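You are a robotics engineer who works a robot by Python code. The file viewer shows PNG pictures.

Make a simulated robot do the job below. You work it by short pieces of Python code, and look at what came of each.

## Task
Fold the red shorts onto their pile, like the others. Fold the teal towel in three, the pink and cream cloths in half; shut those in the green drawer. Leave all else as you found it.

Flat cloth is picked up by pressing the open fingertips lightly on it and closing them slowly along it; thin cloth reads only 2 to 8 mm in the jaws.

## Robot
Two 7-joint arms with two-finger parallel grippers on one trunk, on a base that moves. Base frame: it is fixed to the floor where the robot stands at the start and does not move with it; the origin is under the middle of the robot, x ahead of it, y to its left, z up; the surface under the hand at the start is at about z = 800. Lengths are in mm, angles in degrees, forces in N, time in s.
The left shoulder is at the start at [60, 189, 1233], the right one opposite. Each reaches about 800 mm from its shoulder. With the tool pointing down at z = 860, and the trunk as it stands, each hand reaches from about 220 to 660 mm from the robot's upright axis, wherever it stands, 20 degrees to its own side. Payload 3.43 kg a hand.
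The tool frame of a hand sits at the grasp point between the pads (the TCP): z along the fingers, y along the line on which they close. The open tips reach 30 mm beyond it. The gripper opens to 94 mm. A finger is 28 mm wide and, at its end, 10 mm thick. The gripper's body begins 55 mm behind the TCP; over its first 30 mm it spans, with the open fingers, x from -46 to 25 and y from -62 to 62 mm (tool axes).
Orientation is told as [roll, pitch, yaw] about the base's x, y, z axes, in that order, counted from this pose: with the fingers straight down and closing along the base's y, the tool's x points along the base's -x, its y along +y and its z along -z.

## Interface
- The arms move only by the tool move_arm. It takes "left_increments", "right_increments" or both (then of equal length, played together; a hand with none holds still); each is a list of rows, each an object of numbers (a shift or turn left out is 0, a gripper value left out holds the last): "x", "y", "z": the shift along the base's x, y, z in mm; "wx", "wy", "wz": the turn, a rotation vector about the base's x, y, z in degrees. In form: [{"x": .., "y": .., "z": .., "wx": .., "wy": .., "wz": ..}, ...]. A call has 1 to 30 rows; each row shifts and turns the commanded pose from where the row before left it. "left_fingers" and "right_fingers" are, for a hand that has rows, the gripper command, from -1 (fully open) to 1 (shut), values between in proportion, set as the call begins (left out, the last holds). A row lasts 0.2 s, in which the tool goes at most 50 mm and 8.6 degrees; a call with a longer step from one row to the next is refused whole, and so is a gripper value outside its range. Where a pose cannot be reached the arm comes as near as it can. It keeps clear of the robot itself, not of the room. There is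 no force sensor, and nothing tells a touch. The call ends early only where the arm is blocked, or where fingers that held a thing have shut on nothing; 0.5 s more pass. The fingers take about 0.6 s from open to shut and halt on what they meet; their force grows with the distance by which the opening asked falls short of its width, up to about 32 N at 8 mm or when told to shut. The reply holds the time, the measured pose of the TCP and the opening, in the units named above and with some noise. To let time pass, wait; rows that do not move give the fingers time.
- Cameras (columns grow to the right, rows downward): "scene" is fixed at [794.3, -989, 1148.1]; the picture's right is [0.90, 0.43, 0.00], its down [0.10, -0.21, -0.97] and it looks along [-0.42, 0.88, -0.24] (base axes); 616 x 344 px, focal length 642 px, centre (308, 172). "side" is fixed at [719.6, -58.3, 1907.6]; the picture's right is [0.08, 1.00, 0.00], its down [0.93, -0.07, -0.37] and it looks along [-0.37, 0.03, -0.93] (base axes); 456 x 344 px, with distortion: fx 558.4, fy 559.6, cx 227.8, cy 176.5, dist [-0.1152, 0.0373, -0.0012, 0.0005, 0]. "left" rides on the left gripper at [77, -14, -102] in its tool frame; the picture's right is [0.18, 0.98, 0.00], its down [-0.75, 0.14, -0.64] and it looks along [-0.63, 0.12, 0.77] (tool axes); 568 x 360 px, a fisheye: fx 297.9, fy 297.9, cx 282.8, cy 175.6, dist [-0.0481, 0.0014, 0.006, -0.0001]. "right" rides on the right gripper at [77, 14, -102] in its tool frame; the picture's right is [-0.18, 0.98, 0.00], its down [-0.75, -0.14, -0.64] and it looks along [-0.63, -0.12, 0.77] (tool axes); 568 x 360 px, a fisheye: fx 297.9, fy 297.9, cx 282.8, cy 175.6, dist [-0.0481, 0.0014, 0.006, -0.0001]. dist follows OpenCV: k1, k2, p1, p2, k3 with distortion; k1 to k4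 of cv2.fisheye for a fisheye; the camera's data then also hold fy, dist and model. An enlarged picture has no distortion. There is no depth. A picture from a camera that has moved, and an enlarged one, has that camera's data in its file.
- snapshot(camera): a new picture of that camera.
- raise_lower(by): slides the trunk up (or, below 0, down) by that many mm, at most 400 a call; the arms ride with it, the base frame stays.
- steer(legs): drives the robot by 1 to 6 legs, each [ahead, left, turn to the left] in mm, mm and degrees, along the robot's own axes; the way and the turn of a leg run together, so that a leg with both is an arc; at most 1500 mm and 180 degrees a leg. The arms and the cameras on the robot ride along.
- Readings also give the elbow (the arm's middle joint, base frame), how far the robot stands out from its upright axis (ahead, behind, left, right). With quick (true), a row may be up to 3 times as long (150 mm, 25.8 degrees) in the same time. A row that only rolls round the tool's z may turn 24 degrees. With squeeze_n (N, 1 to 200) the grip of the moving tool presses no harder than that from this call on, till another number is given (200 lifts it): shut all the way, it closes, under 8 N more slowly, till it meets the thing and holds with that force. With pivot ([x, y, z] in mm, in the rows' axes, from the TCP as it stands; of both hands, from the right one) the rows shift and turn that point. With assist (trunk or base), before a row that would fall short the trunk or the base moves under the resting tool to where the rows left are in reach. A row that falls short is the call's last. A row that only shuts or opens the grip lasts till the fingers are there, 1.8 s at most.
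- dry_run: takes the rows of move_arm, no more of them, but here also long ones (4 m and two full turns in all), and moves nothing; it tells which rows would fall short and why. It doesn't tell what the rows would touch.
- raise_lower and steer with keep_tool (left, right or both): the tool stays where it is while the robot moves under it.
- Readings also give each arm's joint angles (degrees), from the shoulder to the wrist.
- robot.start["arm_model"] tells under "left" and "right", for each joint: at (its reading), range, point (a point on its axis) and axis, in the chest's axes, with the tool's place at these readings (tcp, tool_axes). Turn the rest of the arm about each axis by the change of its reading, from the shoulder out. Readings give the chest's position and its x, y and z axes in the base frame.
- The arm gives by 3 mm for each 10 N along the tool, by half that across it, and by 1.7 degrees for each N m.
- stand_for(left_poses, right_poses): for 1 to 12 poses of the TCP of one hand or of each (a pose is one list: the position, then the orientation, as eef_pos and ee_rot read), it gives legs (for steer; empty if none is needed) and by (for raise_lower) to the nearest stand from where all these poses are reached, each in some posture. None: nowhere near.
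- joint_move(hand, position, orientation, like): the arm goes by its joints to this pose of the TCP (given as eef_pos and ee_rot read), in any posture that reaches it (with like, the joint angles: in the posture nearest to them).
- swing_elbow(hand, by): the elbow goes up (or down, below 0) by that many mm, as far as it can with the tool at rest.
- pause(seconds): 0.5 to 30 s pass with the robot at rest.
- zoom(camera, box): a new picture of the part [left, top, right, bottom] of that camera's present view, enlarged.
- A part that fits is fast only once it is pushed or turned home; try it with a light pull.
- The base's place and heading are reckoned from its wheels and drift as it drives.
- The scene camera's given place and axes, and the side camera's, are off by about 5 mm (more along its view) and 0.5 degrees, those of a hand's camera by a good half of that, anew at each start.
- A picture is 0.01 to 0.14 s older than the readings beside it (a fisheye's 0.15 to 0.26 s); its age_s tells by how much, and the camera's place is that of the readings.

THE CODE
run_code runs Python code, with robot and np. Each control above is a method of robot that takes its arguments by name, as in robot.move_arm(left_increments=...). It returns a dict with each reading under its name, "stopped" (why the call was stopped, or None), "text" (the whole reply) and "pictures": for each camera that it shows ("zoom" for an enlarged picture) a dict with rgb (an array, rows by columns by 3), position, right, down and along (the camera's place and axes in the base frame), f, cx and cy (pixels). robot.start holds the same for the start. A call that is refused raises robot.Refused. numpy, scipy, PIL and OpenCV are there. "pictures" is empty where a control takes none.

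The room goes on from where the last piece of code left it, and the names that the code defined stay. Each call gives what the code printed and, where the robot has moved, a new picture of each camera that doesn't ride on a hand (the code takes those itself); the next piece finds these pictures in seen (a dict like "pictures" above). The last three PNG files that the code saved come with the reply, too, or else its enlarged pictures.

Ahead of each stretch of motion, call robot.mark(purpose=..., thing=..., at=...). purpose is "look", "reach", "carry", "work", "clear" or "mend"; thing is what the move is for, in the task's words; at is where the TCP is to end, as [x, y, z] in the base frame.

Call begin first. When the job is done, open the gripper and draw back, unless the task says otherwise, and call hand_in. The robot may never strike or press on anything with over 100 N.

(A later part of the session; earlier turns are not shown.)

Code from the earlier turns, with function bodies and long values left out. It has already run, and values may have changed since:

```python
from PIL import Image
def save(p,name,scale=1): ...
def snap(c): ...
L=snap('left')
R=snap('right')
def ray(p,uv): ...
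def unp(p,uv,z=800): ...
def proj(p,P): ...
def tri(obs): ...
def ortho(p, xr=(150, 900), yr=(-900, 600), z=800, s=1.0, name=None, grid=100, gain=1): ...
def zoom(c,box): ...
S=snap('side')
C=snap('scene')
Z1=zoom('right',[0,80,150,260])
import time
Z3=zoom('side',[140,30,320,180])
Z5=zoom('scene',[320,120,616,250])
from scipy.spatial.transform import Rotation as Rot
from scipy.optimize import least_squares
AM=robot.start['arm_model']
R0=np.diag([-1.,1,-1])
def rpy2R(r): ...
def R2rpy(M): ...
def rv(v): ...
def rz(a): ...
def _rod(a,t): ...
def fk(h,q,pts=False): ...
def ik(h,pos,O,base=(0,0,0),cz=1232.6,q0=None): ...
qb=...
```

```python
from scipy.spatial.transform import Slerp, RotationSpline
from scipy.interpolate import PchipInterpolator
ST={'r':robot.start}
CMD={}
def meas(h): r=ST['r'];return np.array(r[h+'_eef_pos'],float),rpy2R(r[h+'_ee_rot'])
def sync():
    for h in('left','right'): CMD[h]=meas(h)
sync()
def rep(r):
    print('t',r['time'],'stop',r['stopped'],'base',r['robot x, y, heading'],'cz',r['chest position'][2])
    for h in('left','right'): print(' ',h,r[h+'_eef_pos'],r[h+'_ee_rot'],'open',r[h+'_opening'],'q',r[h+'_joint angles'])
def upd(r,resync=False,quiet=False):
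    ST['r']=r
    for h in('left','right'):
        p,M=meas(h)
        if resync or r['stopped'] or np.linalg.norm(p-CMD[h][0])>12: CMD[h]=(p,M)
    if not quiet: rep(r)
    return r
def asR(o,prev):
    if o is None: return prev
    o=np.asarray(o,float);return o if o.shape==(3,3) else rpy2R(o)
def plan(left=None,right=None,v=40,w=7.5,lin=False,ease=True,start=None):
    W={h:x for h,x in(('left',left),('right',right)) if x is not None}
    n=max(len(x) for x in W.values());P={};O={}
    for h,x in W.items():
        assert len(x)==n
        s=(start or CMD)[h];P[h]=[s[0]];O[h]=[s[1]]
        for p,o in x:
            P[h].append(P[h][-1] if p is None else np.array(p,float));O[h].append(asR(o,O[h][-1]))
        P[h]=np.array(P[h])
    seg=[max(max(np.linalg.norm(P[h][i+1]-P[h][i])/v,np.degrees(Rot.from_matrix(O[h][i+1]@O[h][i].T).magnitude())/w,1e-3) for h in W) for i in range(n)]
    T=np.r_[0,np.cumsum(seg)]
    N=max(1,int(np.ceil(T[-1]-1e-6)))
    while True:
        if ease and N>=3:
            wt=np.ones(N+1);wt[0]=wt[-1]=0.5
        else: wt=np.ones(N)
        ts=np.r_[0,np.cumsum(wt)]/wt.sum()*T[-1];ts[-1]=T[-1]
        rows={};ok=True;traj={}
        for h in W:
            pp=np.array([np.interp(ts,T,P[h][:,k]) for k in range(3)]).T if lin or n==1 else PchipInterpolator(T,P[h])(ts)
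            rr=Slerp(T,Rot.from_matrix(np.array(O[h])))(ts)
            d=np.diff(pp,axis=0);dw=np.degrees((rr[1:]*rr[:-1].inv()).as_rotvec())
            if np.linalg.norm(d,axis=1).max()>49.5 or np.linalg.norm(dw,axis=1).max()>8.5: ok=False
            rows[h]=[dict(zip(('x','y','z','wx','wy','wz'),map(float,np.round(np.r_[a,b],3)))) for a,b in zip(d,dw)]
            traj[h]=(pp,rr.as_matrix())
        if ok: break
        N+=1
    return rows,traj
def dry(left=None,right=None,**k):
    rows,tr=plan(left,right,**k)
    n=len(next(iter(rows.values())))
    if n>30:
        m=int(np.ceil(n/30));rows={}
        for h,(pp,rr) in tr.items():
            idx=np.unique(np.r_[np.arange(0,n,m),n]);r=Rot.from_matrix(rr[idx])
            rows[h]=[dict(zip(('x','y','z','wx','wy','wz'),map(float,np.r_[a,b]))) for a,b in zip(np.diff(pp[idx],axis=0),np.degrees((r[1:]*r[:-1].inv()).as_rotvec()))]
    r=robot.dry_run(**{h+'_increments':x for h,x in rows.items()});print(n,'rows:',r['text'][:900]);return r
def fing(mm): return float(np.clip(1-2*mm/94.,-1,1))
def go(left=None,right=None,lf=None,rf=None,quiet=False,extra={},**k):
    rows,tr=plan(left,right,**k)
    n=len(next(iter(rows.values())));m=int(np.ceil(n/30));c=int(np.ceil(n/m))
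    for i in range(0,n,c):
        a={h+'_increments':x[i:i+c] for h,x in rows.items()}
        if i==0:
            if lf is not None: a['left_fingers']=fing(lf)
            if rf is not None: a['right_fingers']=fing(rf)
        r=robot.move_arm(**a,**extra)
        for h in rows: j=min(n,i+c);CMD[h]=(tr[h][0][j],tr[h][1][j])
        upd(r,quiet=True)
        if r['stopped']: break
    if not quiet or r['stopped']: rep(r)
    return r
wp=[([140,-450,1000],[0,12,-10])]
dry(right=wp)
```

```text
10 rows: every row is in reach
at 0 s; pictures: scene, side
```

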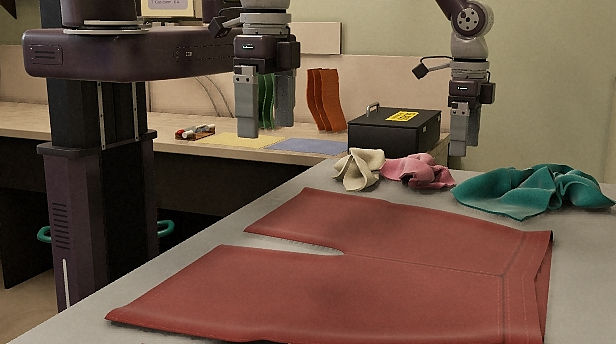

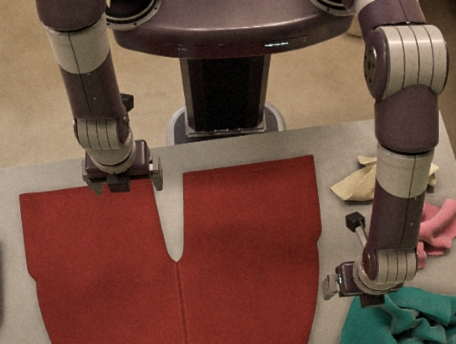

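```python
robot.mark(purpose='look',thing='room under the table and the green drawer',at=[120,-460,950])
go(right=[([120,-460,950],[0,8,-15])])
R2=snap('right');save(R2,'r.png',2)
```

```text
t 3.3 stop None base [-3.0, -0.2, -0.2] cz 1232.6
  left [561.3, 177.2, 943.3] [0.0, -0.4, 0.0] open 94.1 q [-1.2, 62.8, 3.8, 74.2, 0.1, 38.7, 1.2]
  right [119.4, -459.8, 951.1] [0.3, 8.0, -14.7] open 94.1 q [73.0, 28.1, 32.5, 113.9, -33.8, 11.9, -24.8]
at 3 s; pictures: scene, side, r.png
```

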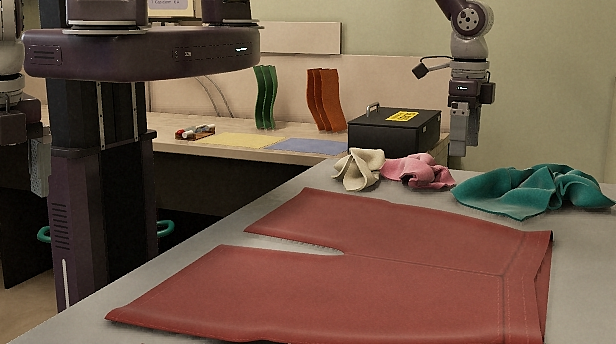

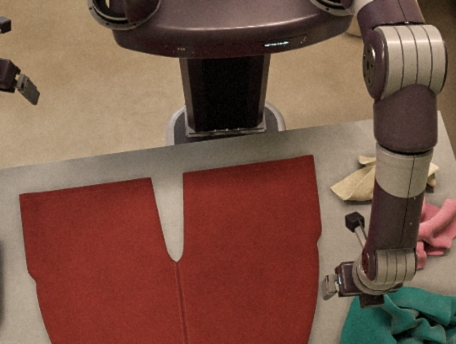

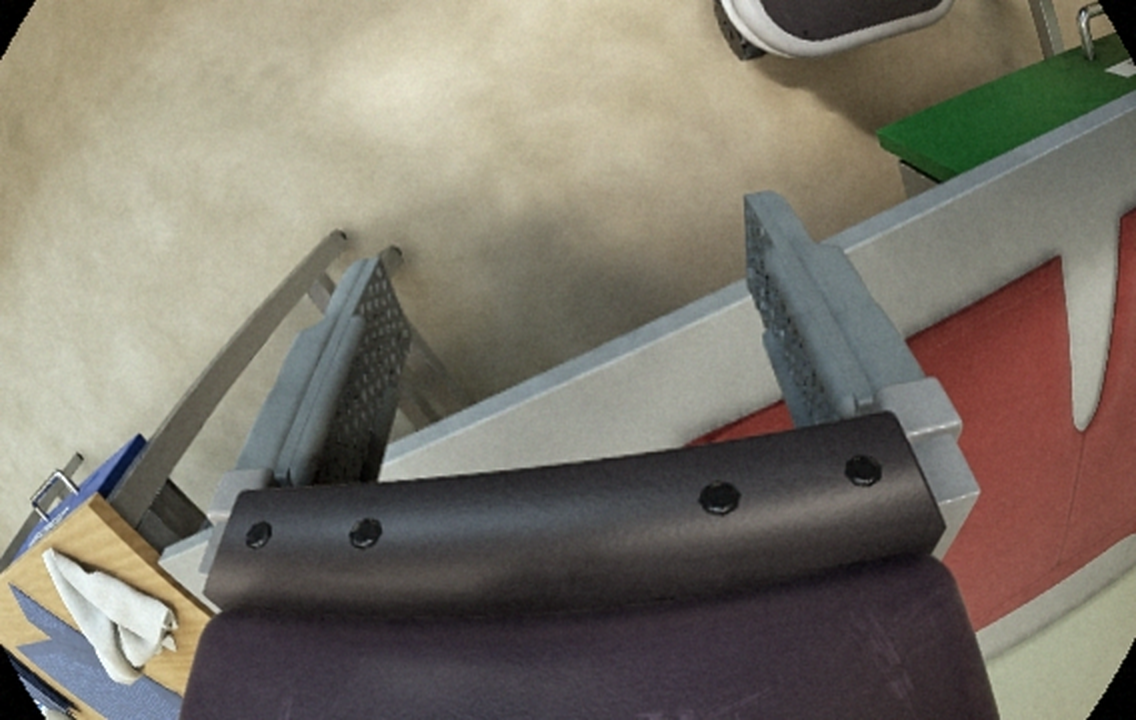

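```python
Zd=zoom('right',[410,0,568,120]);save(Zd,'z1.png',2)
Zb=zoom('right',[340,0,500,80]);save(Zb,'z2.png',2)
Ze=zoom('right',[0,190,130,350]);save(Ze,'z3.png',2)
print(ST['r']['stands out'])
for z in(0,100,150,200,250): print(z,unp(R2,[[400,28],[440,16],[470,8],[375,29]],z).tolist())
print('legs',unp(R2,[[171,116],[199,125]],0))
print('edge',unp(R2,[[200,228],[370,149],[440,119],[560,52]],800))
```

```text
[600.0, 230.0, 250.0, 520.0]
0 [[260.9102015787278, -79.32372974607284, 0.0], [260.9471173146868, 104.19355473026064, 0.0], [260.3979900666753, 260.7820482793493, 0.0], [234.8284816724842, -174.01098476830714, 0.0]]
100 [[242.2098249949966, -112.36309265346296, 100.00000000000011], [242.24326663572134, 53.883602280584284, 100.00000000000011], [241.74581708844494, 195.7357422112757, 100.00000000000011], [218.58262418401398, -198.13944469976704, 100.0]]
150 [[232.859636703131, -128.882774107158, 150.0], [232.89134129623864, 28.728626055746133, 150.0], [232.4197305993298, 163.212589177239, 150.0], [210.4596954397789, -210.203674665497, 150.0]]
200 [[223.5094484112654, -145.402455560853, 200.0], [223.53941595675593, 3.573649830907982, 200.0], [223.0936441102146, 130.68943614320222, 200.0], [202.33676669554382, -222.26790463122694, 200.0]]
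250 [[214.1592601193998, -161.92213701454807, 250.0], [214.18749061727317, -21.58132639393017, 250.0], [213.76755762109946, 98.16628310916542, 250.0], [194.21383795130873, -234.33213459695688, 250.0]]
legs [[  211.8 -1024.8     0. ]
 [  301.4  -938.2     0. ]]
edge [[ 235.3 -632.1  800. ]
 [ 216.8 -412.   800. ]
 [ 213.9 -328.9  800. ]
 [ 188.4 -119.3  800. ]]
at 3 s; pictures: z1.png, z2.png, z3.png
```

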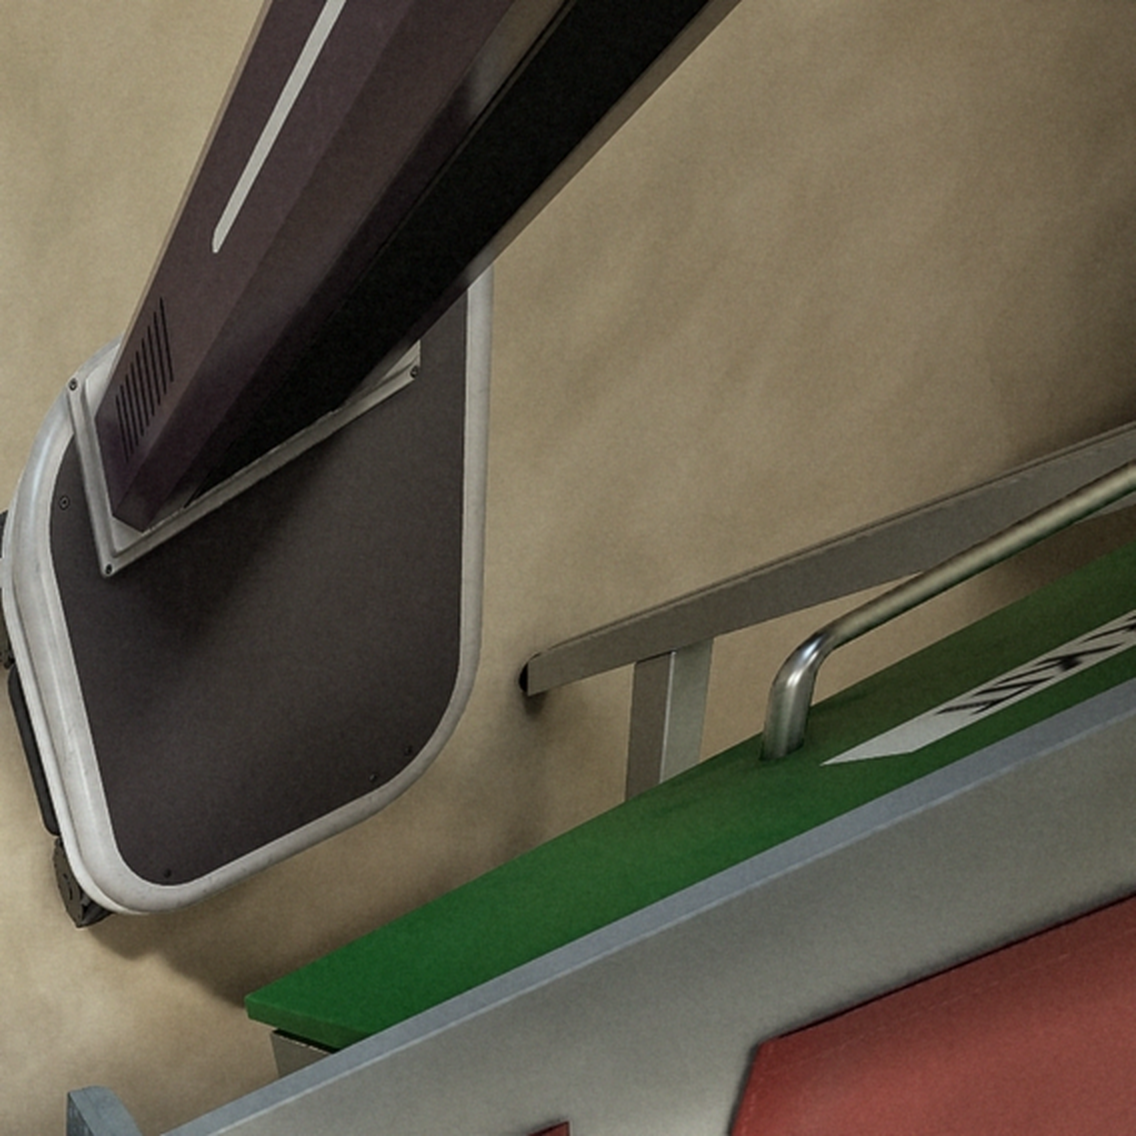

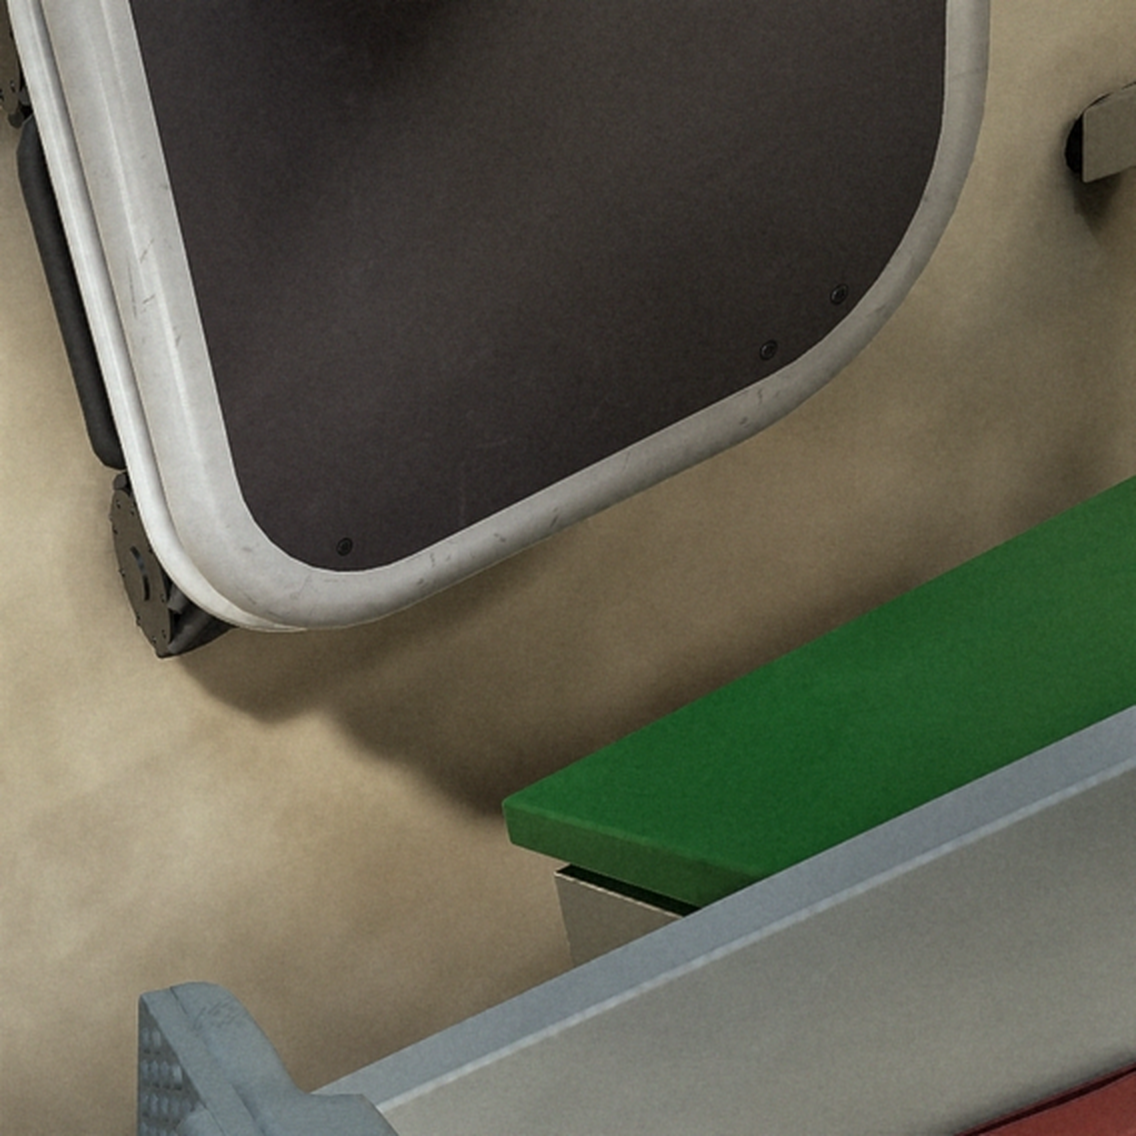

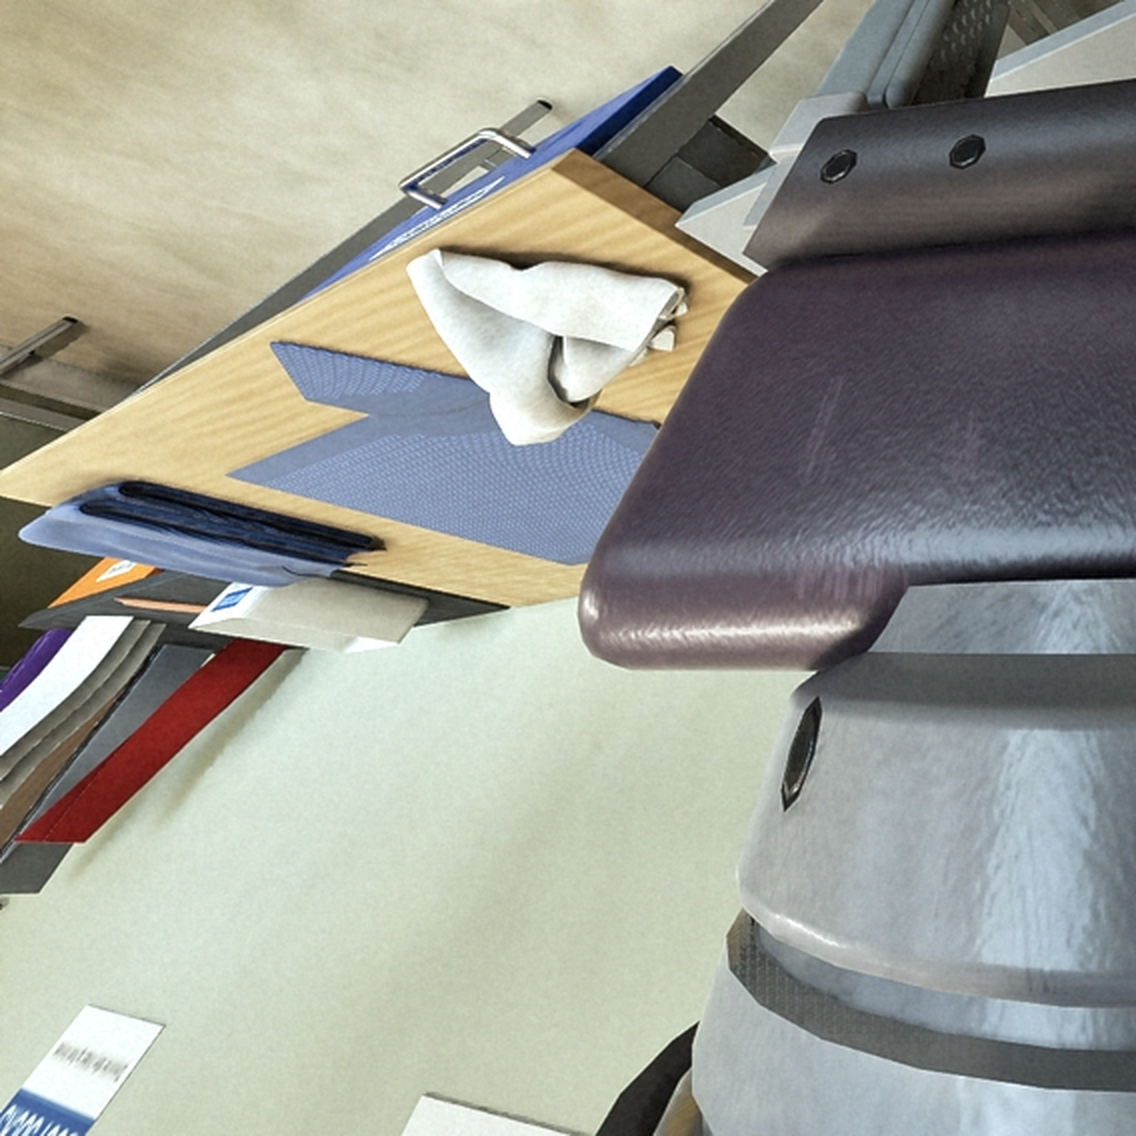

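```python
def segd(a,b,c,d):
    t=np.linspace(0,1,8)[:,None];A=a+t*(b-a);B=c+t*(d-c)
    return np.min(np.linalg.norm(A[:,None]-B[None],axis=2))
def caps(h,q):
    p,O,P=fk(h,q,True)
    cam=p+O@np.array([77,-14 if h=='left' else 14,-102])
    return [(P[0],P[1],65),(P[1],P[2],50),(P[2],P[3],50),(P[3],P[5],45),(P[5],p-O[:,2]*60,55),(p-O[:,2]*60,p+O[:,2]*30,25),(cam,cam+1,30)]
def clear(ql,qr):
    A=caps('left',ql);B=caps('right',qr)
    d=min(segd(a,b,c,e)-r-s for a,b,r in A for c,e,s in B)
    dc=1e9
    for K in(A,B):
        for a,b,r in K[3:]:
            for t in np.linspace(0,1,6):
                x=a+t*(b-a);fx=150-0.0013*x[1]**2
                dc=min(dc,np.linalg.norm([max(0,x[0]-fx),max(0,abs(x[1])-260),max(0,x[2]+100,-183-x[2])])-r)
    return d,dc
TH=3.8;G0=np.array([457,-144.])
def gar(a,b,z): v=rz(TH)@[a,b,0];return np.array([G0[0]+v[0],G0[1]+v[1],z])
def ori(yaw,fwd=0,roll=0):
    # fwd: fingers lean toward own +x; roll: fingers lean toward own +y
    return rz(yaw)@rv([roll,0,0])@rv([0,-fwd,0])@R0
def stand2(b1,n1,f1,n2,f2):
    a=np.degrees(np.arctan2(*(f2-n2)[1::-1])-np.arctan2(*(f1-n1)[1::-1]))
    p=n2+rz(a)@(np.r_[b1[:2],n1[2]]-n1);return (p[0],p[1],b1[2]+a)
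res=[]
f=0.57;hh=0.80
n0,f0=gar(-160,-300,830),gar(258,-208,830);n1,f1=gar(-160,-300*f,830+295*hh),gar(258,-208*f,830+203*hh)
n2,f2=gar(-160,300*f,830+295*hh),gar(258,208*f,830+203*hh);n3,f3=gar(-160,305,845),gar(258,212,845)
import itertools
t0=time.time()
for bx,by,hd in itertools.product((40,80,120),(-560,-500,-440),(15,25,35,45)):
    b1=(bx,by,hd);b2=stand2(b1,n1,f1,n2,f2)
    out=[];E=0
    for b,n,fa,yw,tl in((b1,n0,f0,8,10),(b1,n1,f1,10,25),(b2,n3,f3,2,20)):
        ql,el=ik('left',n,ori(yw),b);qr,er=ik('right',fa,ori(yw,tl),b)
        out.append((round(el),round(er))+tuple(np.round(clear(ql,qr)).astype(int).tolist()))
    print(b1,np.round(b2).tolist(),out)
print(time.time()-t0)
```

```text
(40, -560, 15) [-32.0, -145.0, 1.0] [(0, 78, 31, 87), (0, 62, 83, 92), (0, 128, 165, 118)]
(40, -560, 25) [-32.0, -145.0, 11.0] [(0, 53, 37, 87), (0, 36, 82, 99), (0, 101, 167, 146)]
(40, -560, 35) [-32.0, -145.0, 21.0] [(0, 28, 40, 79), (0, 11, 76, 103), (0, 74, 167, 174)]
(40, -560, 45) [-32.0, -145.0, 31.0] [(0, 6, 39, 66), (0, 0, 71, 105), (0, 48, 166, 200)]
(40, -500, 15) [-18.0, -87.0, 1.0] [(0, 54, 8, 72), (0, 32, 58, 60), (0, 93, 150, 127)]
(40, -500, 25) [-18.0, -87.0, 11.0] [(0, 29, 11, 67), (0, 6, 56, 65), (0, 66, 153, 144)]
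(40, -500, 35) [-18.0, -87.0, 21.0] [(0, 6, 16, 52), (0, 0, 53, 66), (0, 40, 153, 150)]
(40, -500, 45) [-18.0, -87.0, 31.0] [(0, 0, 26, 36), (0, 0, 53, 66), (0, 15, 148, 154)]
(40, -440, 15) [-3.0, -29.0, 1.0] [(0, 33, -18, 63), (0, 5, 32, 38), (0, 61, 131, 102)]
(40, -440, 25) [-3.0, -29.0, 11.0] [(0, 9, -8, 46), (0, 0, 32, 39), (0, 35, 130, 109)]
(40, -440, 35) [-3.0, -29.0, 21.0] [(0, 0, 7, 29), (0, 0, 34, 37), (0, 9, 130, 114)]
(40, -440, 45) [-3.0, -29.0, 31.0] [(0, 0, 1, 8), (0, 0, 34, 33), (0, 0, 135, 116)]
(80, -560, 15) [6.0, -155.0, 1.0] [(0, 55, 32, 50), (0, 41, 94, 59), (0, 108, 176, 110)]
(80, -560, 25) [6.0, -155.0, 11.0] [(0, 29, 40, 51), (0, 15, 90, 70), (0, 81, 178, 138)]
(80, -560, 35) [6.0, -155.0, 21.0] [(0, 5, 45, 49), (0, 0, 89, 76), (0, 54, 178, 166)]
(80, -560, 45) [6.0, -155.0, 31.0] [(0, 0, 50, 43), (0, 0, 89, 79), (0, 28, 177, 184)]
(80, -500, 15) [21.0, -97.0, 1.0] [(0, 29, 10, 33), (0, 10, 68, 29), (0, 72, 161, 110)]
(80, -500, 25) [21.0, -97.0, 11.0] [(0, 5, 17, 30), (0, 0, 69, 35), (0, 46, 164, 122)]
(80, -500, 35) [21.0, -97.0, 21.0] [(0, 0, 27, 24), (0, 0, 73, 38), (0, 20, 163, 131)]
(80, -500, 45) [21.0, -97.0, 31.0] [(0, 0, 27, 9), (0, 0, 74, 39), (0, 0, 162, 137)]
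(80, -440, 15) [36.0, -39.0, 1.0] [(0, 8, -11, 24), (0, 0, 45, 11), (0, 39, 137, 78)]
(80, -440, 25) [36.0, -39.0, 11.0] [(0, 0, -1, 17), (0, 0, 51, 12), (0, 13, 135, 88)]
(80, -440, 35) [36.0, -39.0, 21.0] [(0, 0, 7, -1), (0, 0, 56, 12), (0, 0, 134, 93)]
(80, -440, 45) [36.0, -39.0, 31.0] [(0, 0, -13, -21), (0, 0, 56, 11), (0, 0, 139, 95)]
(120, -560, 15) [45.0, -165.0, 1.0] [(0, 32, 31, 13), (0, 20, 103, 30), (0, 88, 181, 101)]
(120, -560, 25) [45.0, -165.0, 11.0] [(0, 7, 42, 15), (0, 0, 102, 42), (0, 62, 189, 129)]
(120, -560, 35) [45.0, -165.0, 21.0] [(0, 0, 46, 15), (0, 0, 105, 51), (0, 36, 190, 157)]
(120, -560, 45) [45.0, -165.0, 31.0] [(0, 0, 53, 12), (0, 0, 109, 56), (0, 11, 189, 170)]
(120, -500, 15) [60.0, -107.0, 1.0] [(0, 6, 10, -5), (0, 0, 81, 7), (0, 52, 173, 90)]
(120, -500, 25) [60.0, -107.0, 11.0] [(0, 0, 16, -7), (0, 0, 87, 11), (0, 26, 174, 103)]
(120, -500, 35) [60.0, -107.0, 21.0] [(0, 0, 26, -12), (0, 0, 93, 15), (0, 1, 172, 114)]
(120, -500, 45) [60.0, -107.0, 31.0] [(0, 0, 25, -20), (0, 0, 95, 17), (0, 0, 170, 122)]
(120, -440, 15) [75.0, -49.0, 1.0] [(0, 0, -9, -15), (0, 0, 64, 5), (0, 18, 141, 45)]
(120, -440, 25) [75.0, -49.0, 11.0] [(0, 0, 2, -22), (0, 0, 72, 5), (0, 0, 131, 58)]
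(120, -440, 35) [75.0, -49.0, 21.0] [(0, 0, 7, -31), (0, 0, 77, 5), (0, 0, 133, 66)]
(120, -440, 45) [75.0, -49.0, 31.0] [(0, 0, -24, -45), (0, 0, 75, 5), (0, 0, 139, 71)]
20.47868585586548
at 3 s; pictures: none, as the robot has not moved
```

```python
def base(): return np.array(ST['r']['robot x, y, heading'],float)
def leg(b0,b1):
    d=(rz(-b0[2])@np.r_[np.array(b1[:2])-b0[:2],0])[:2];th=np.radians(b1[2]-b0[2])
    if abs(th)>1e-3: d=(rz(-np.degrees(th)/2)[:2,:2]@d)*(th/2)/np.sin(th/2)
    return [float(d[0]),float(d[1]),float(b1[2]-b0[2])]
def drive(*bs,**k):
    b=base();L_=[]
    for x in bs: L_.append(leg(b,np.array(x,float)));b=np.array(x,float)
    print('legs',np.round(L_,1).tolist())
    r=robot.steer(legs=L_,**k);return upd(r,resync=True)
S0=snap('side');C0=snap('scene')
robot.mark(purpose='reach',thing='red shorts',at=[730,-345,900])
drive((95,-520,43))
L3=snap('left');R3=snap('right');save(L3,'l.png',2);save(R3,'r.png',2)
```

```text
legs [[-100.8, -532.2, 43.2]]
t 6.5 stop None base [93.0, -513.4, 41.5] cz 1232.7
  left [394.2, -5.5, 942.6] [-0.1, -0.4, 41.4] open 94.1 q [-1.1, 62.8, 3.8, 74.2, 0.1, 38.7, 1.1]
  right [482.9, -775.8, 951.8] [0.2, 8.0, 26.5] open 94.1 q [72.9, 27.9, 32.6, 113.9, -33.9, 11.9, -24.6]
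at 7 s; pictures: scene, side, l.png, r.png
```

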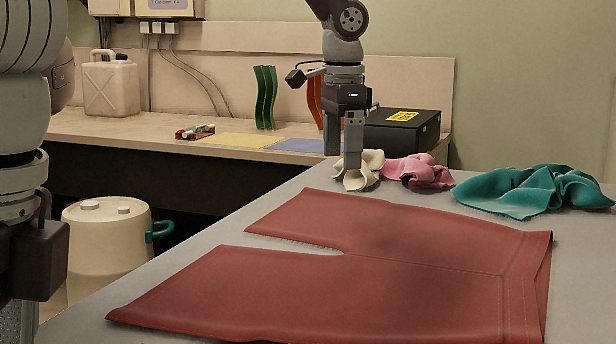

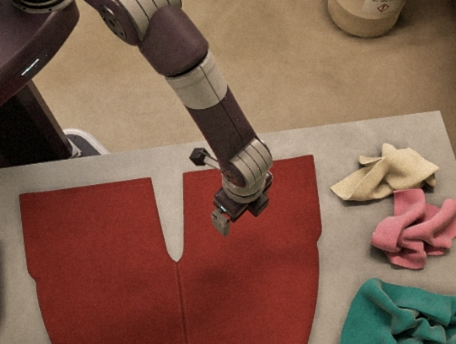

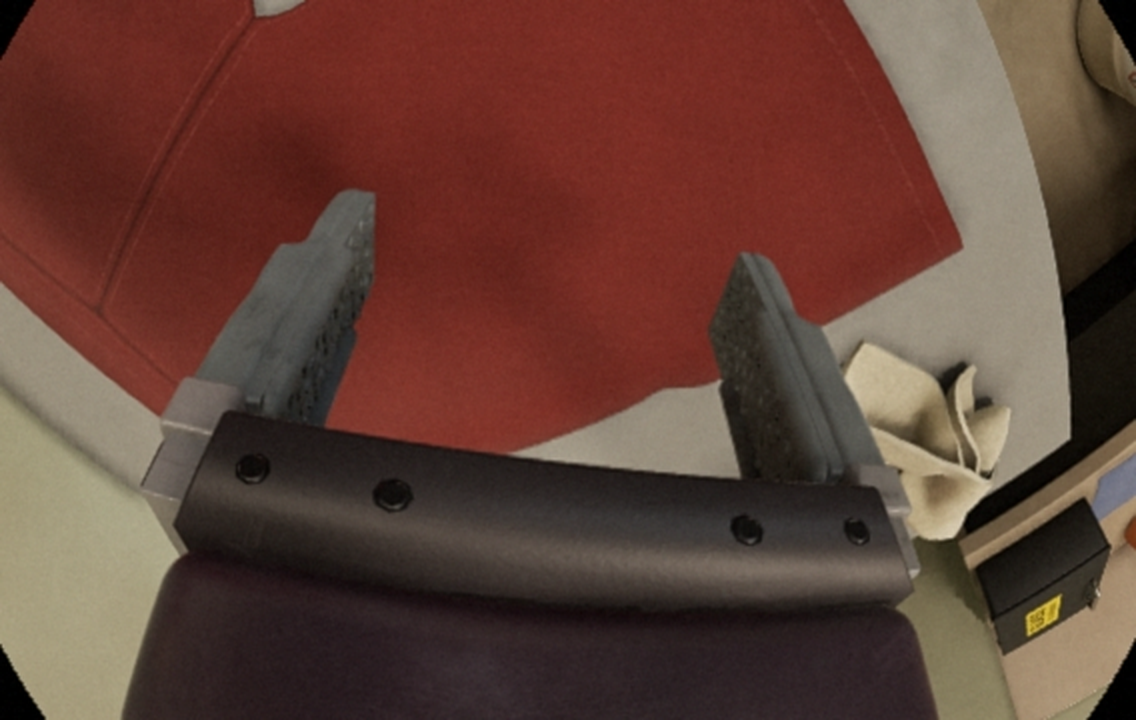

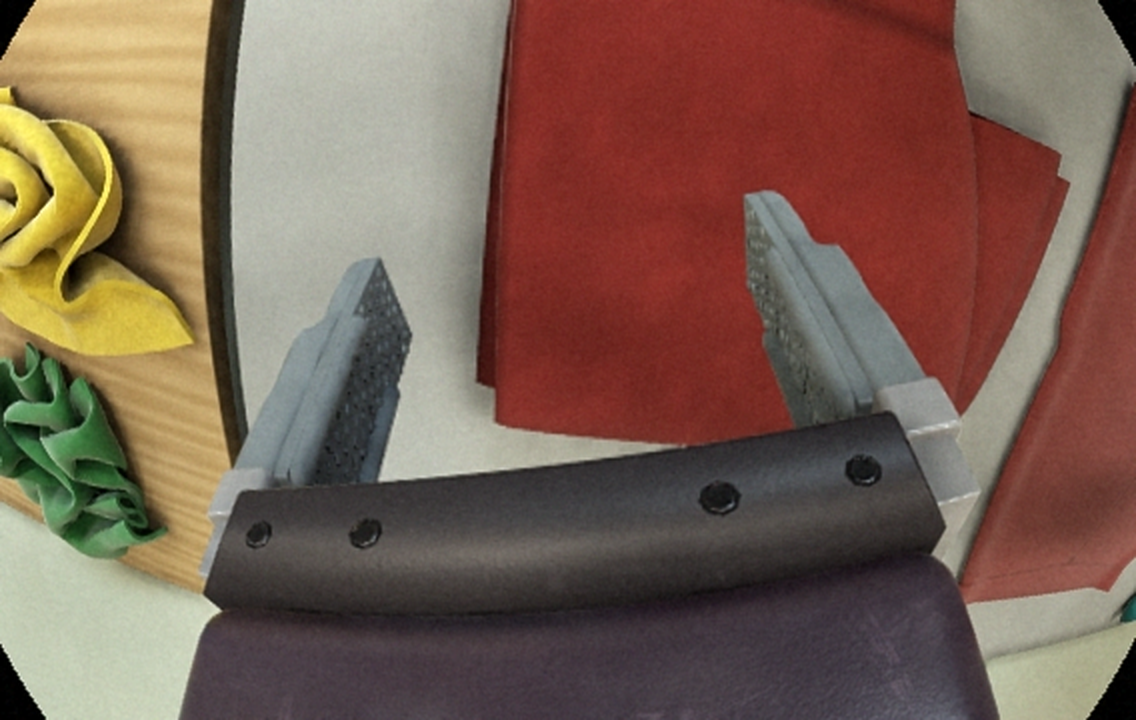

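```python
Zp=zoom('right',[200,0,568,230]);save(Zp,'z1.png',2)
print({k:v for k,v in Zp.items() if k!='rgb'})
ortho(R3,name='o1.png',yr=(-950,-250),xr=(250,850),z=830,s=1.5)
ortho(L3,name='o2.png',yr=(-300,500),xr=(100,850),z=803,s=1.2)
print('far right corner top',tri([(Z1,(603/2,897/2)),(R3,(497/2,423/2))]))
print('hem corner top',tri([(Z1,(658/2,388/2)),(R3,(1061/2,154/2))]))
print('hem corner 2',tri([(Z1,(742/2,397/2)),(R3,(1070/2,182/2))]))
print('yellow tip',tri([(Z1,(381/2,913/2)),(R3,(194/2,343/2))]))
```

```text
{'position': array([ 420.5, -790.9, 1063.3]), 'right': array([-0.3,  1. , -0. ]), 'down': array([0.8, 0.2, 0.5]), 'along': array([ 0.5,  0.1, -0.8]), 'f': 229.1, 'cx': 76.5, 'cy': 491.1, 'age_s': 0.19}
far right corner top (array([ 619.5, -776.5,  833. ]), [5.965990312831224, 5.9659903128310106])
hem corner top (array([ 377.6, -535.6,  822.8]), [5.166801425175281, 5.166801425175413])
hem corner 2 (array([ 386.9, -514.2,  818.8]), [5.320213261307025, 5.320213261307081])
yellow tip (array([ 644.2, -972.3,  805.6]), [5.149945039362995, 5.149945039363104])
at 7 s; pictures: z1.png, o1.png, o2.png
```

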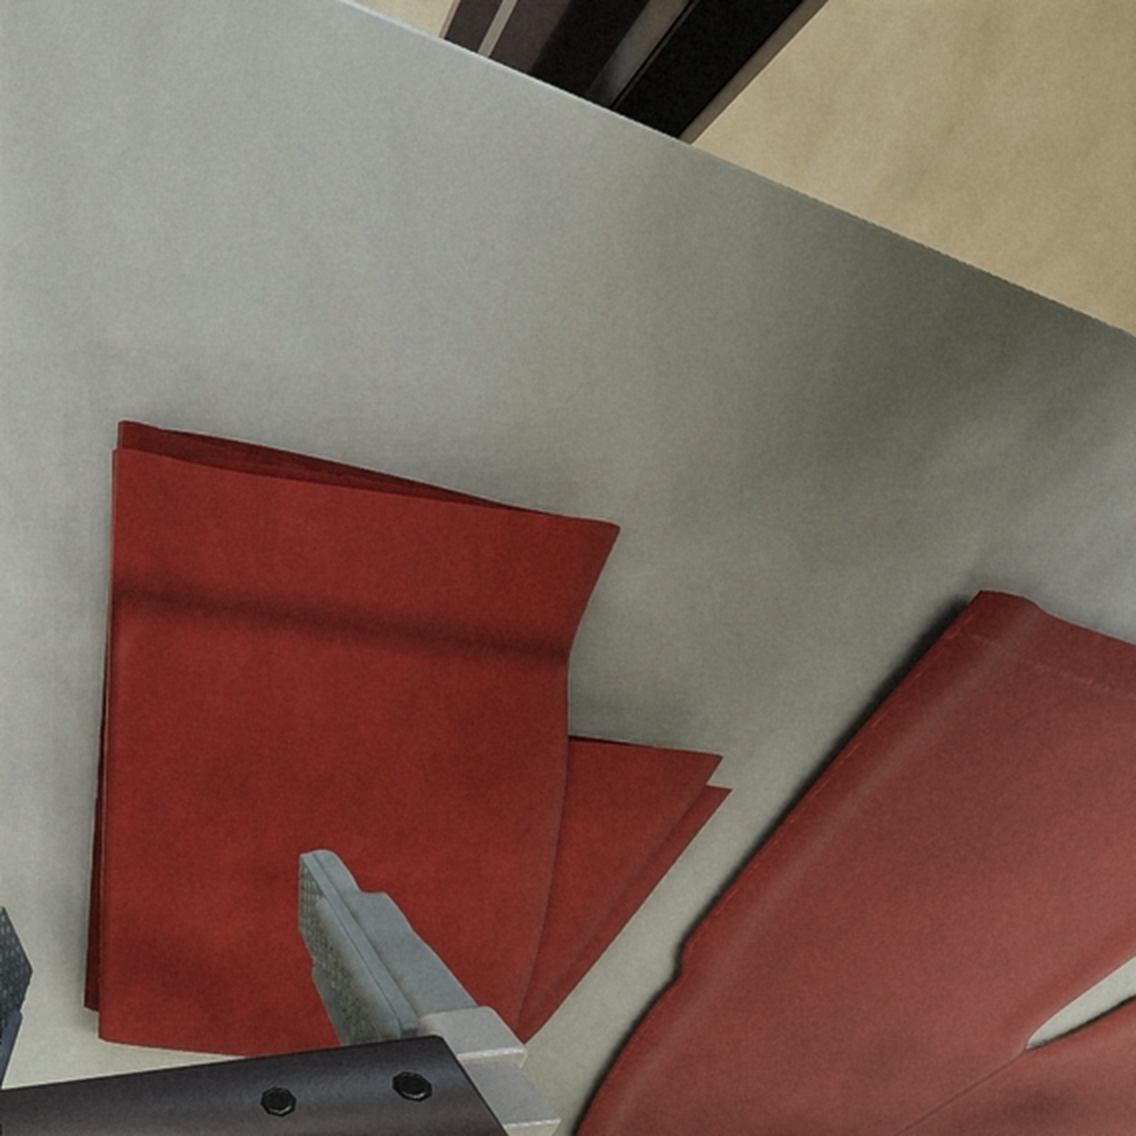

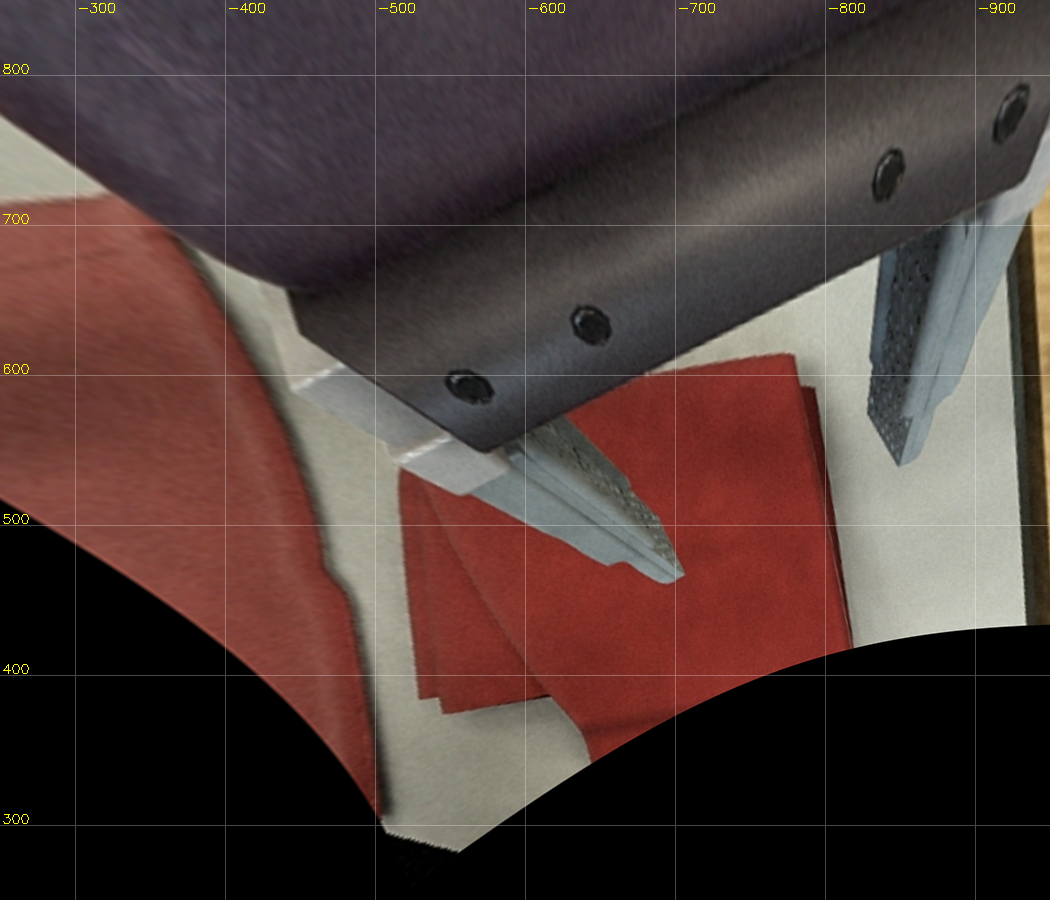

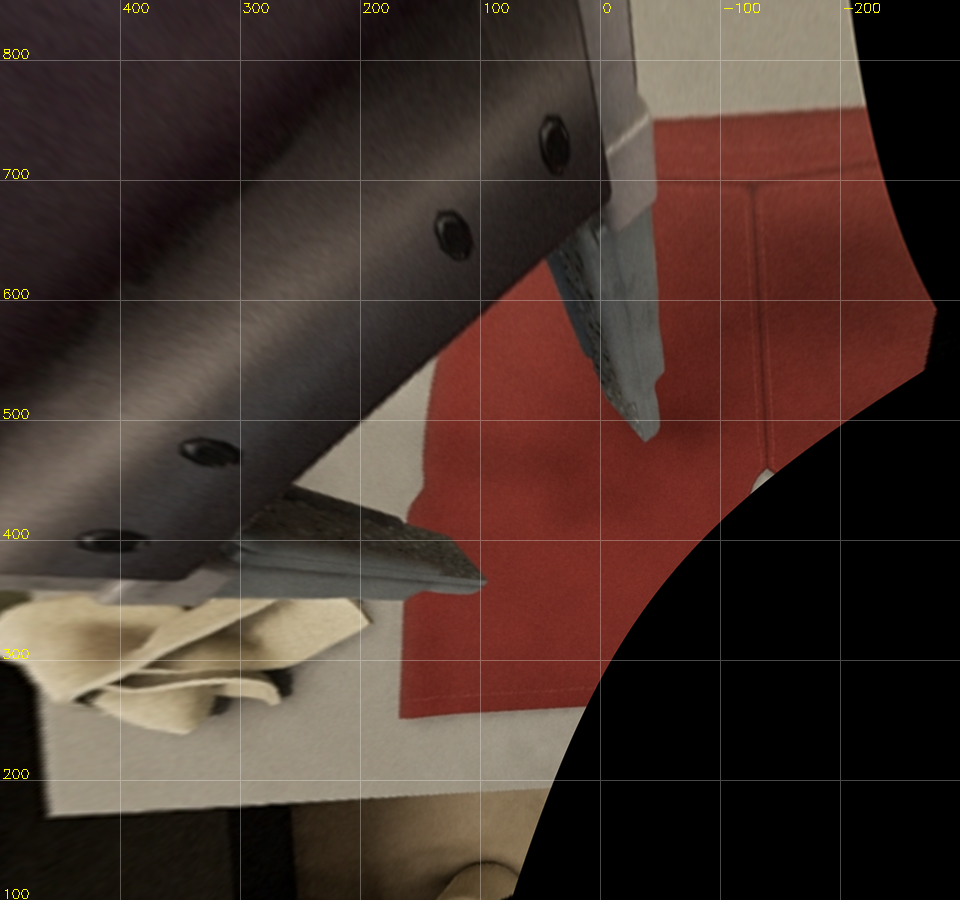

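```python
wl=[([318,-448,880],ori(8))];wr=[([728,-330,880],ori(8,10))]
r=dry(left=wl+[([318,-448,828],None)],right=wr+[([728,-330,828],None)])
if 'every row' in r['text']:
    robot.mark(purpose='reach',thing='red shorts',at=[728,-330,830])
    go(left=wl,right=wr,lf=46,rf=46)
    L4=snap('left');R4=snap('right');save(L4,'l.png',2);save(R4,'r.png',2)
```

```text
22 rows: left hand would fall short: row 14 (row 14: the arm would meet the robot's body; short by 3.0 mm and 0.0 degrees; another posture of the arm reaches the last pose; with assist the robot looks for a place from which the rows are in reach)
at 7 s; pictures: scene, side
```

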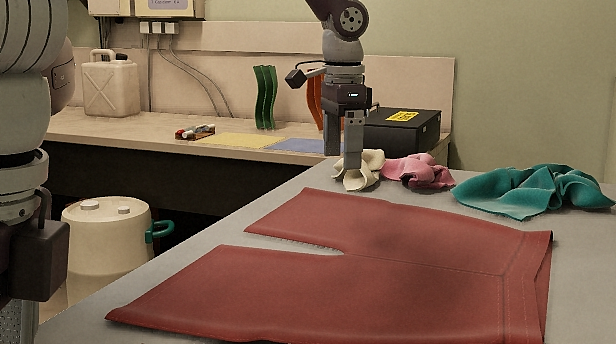

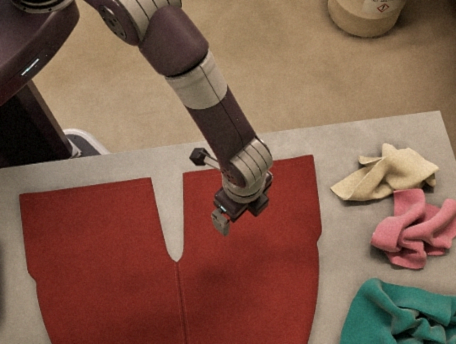

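```python
for x,fw,zz in((318,-6,870),(330,0,870),(330,-5,870),(325,-3,860),(340,0,870)):
    print(x,fw,zz,end=' ')
    dry(left=[([x+30,-330,900],ori(15)),([x,-446,zz],ori(8,fw)),([x,-446,827],None)],right=[([680,-430,915],ori(12,8)),([728,-330,880],ori(8,10)),([728,-330,828],None)])
```

```text
318 -6 870 16 rows: every row is in reach
330 0 870 16 rows: every row is in reach
330 -5 870 16 rows: every row is in reach
325 -3 860 16 rows: every row is in reach
340 0 870 16 rows: every row is in reach
at 7 s; pictures: scene, side
```

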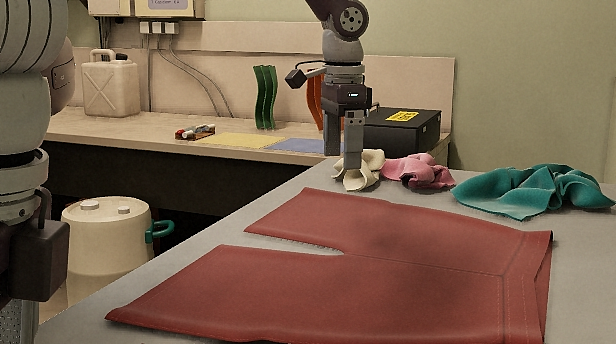

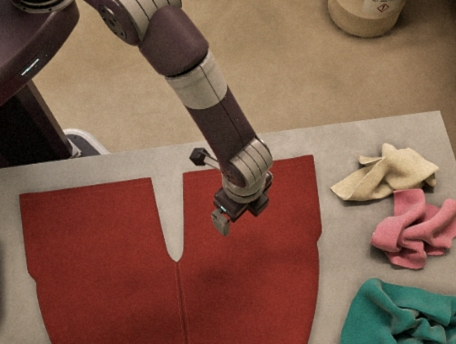

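```python
wl=[([360,-330,900],ori(15)),([330,-446,865],ori(8,0))];wr=[([680,-430,915],ori(12,8)),([728,-330,868],ori(8,10))]
r=dry(left=wl+[([330,-446,827],None),([330,-415,920],None),([326,-370,1000],None),([322,-310,1066],ori(9))],right=wr+[([728,-330,828],None),([728,-320,890],ori(8,14)),([727,-290,945],ori(8,20)),([724,-245,992],ori(9,25))])
if 'every row' in r['text']:
    robot.mark(purpose='reach',thing='red shorts',at=[728,-330,830])
    go(left=wl,right=wr,lf=46,rf=46)
    L4=snap('left');R4=snap('right');save(L4,'l.png',2);save(R4,'r.png',2)
```

```text
23 rows: left hand would fall short: row 18, 19, 20, 21, 22, 23 (row 18: the arm would meet the robot's body; short by 17.0 mm and 0.0 degrees; another posture of the arm reaches the last pose; with assist the robot looks for a place from which the rows are in reach)
at 7 s; pictures: scene, side
```

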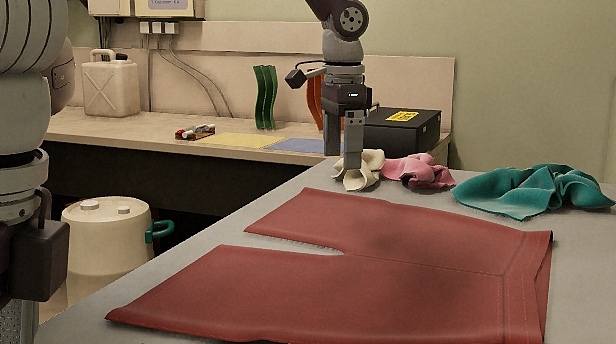

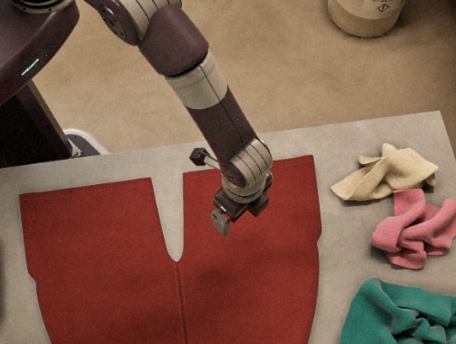

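```python
for fw,y1 in((0,-390),(-8,-395),(-12,-400),(-8,-380)):
    print(fw,y1,end=' ')
    r=dry(left=wl+[([330,-446,827],None),([330,y1,920],ori(8,fw)),([326,y1+45,1000],None),([322,-305,1066],ori(9,fw/2))],right=wr+[([728,-330,828],None),([728,-310,890],ori(8,14)),([727,-280,945],ori(8,20)),([724,-242,992],ori(9,25))])
```

```text
0 -390 23 rows: every row is in reach
-8 -395 23 rows: every row is in reach
-12 -400 23 rows: every row is in reach
-8 -380 23 rows: every row is in reach
at 7 s; pictures: scene, side
```

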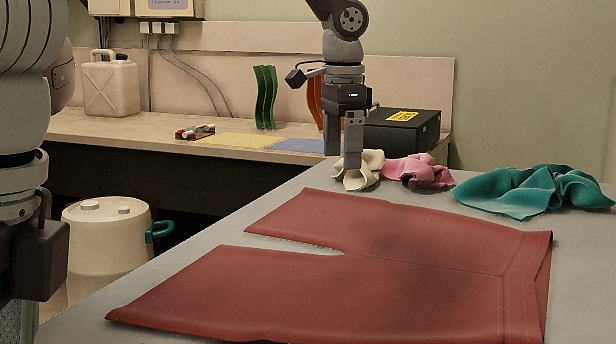

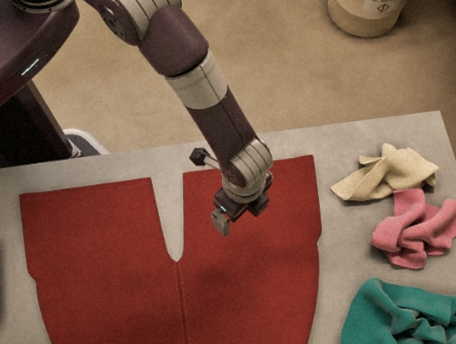

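```python
robot.mark(purpose='reach',thing='red shorts',at=[728,-330,830])
go(left=wl,right=wr,lf=46,rf=46)
L4=snap('left');R4=snap('right');save(L4,'l.png',2);save(R4,'r.png',2)
a=ortho(L4,xr=(250,450),yr=(-560,-340),z=806,s=3,grid=20);b=ortho(R4,xr=(630,830),yr=(-440,-220),z=806,s=3,grid=20)
Image.fromarray(np.hstack([a,b])).save('o.png')
```

```text
t 10.7 stop None base [92.9, -513.3, 41.5] cz 1232.6
  left [329.8, -447.4, 865.7] [0.2, 0.0, 7.8] open 45.4 q [-61.9, 51.2, 24.1, 101.0, -3.6, 3.7, 32.0]
  right [728.7, -331.4, 866.9] [0.1, -10.1, 7.9] open 46.2 q [8.7, 74.0, 10.1, 57.0, -8.3, 29.9, 31.6]
at 11 s; pictures: scene, side, l.png, r.png, o.png
```

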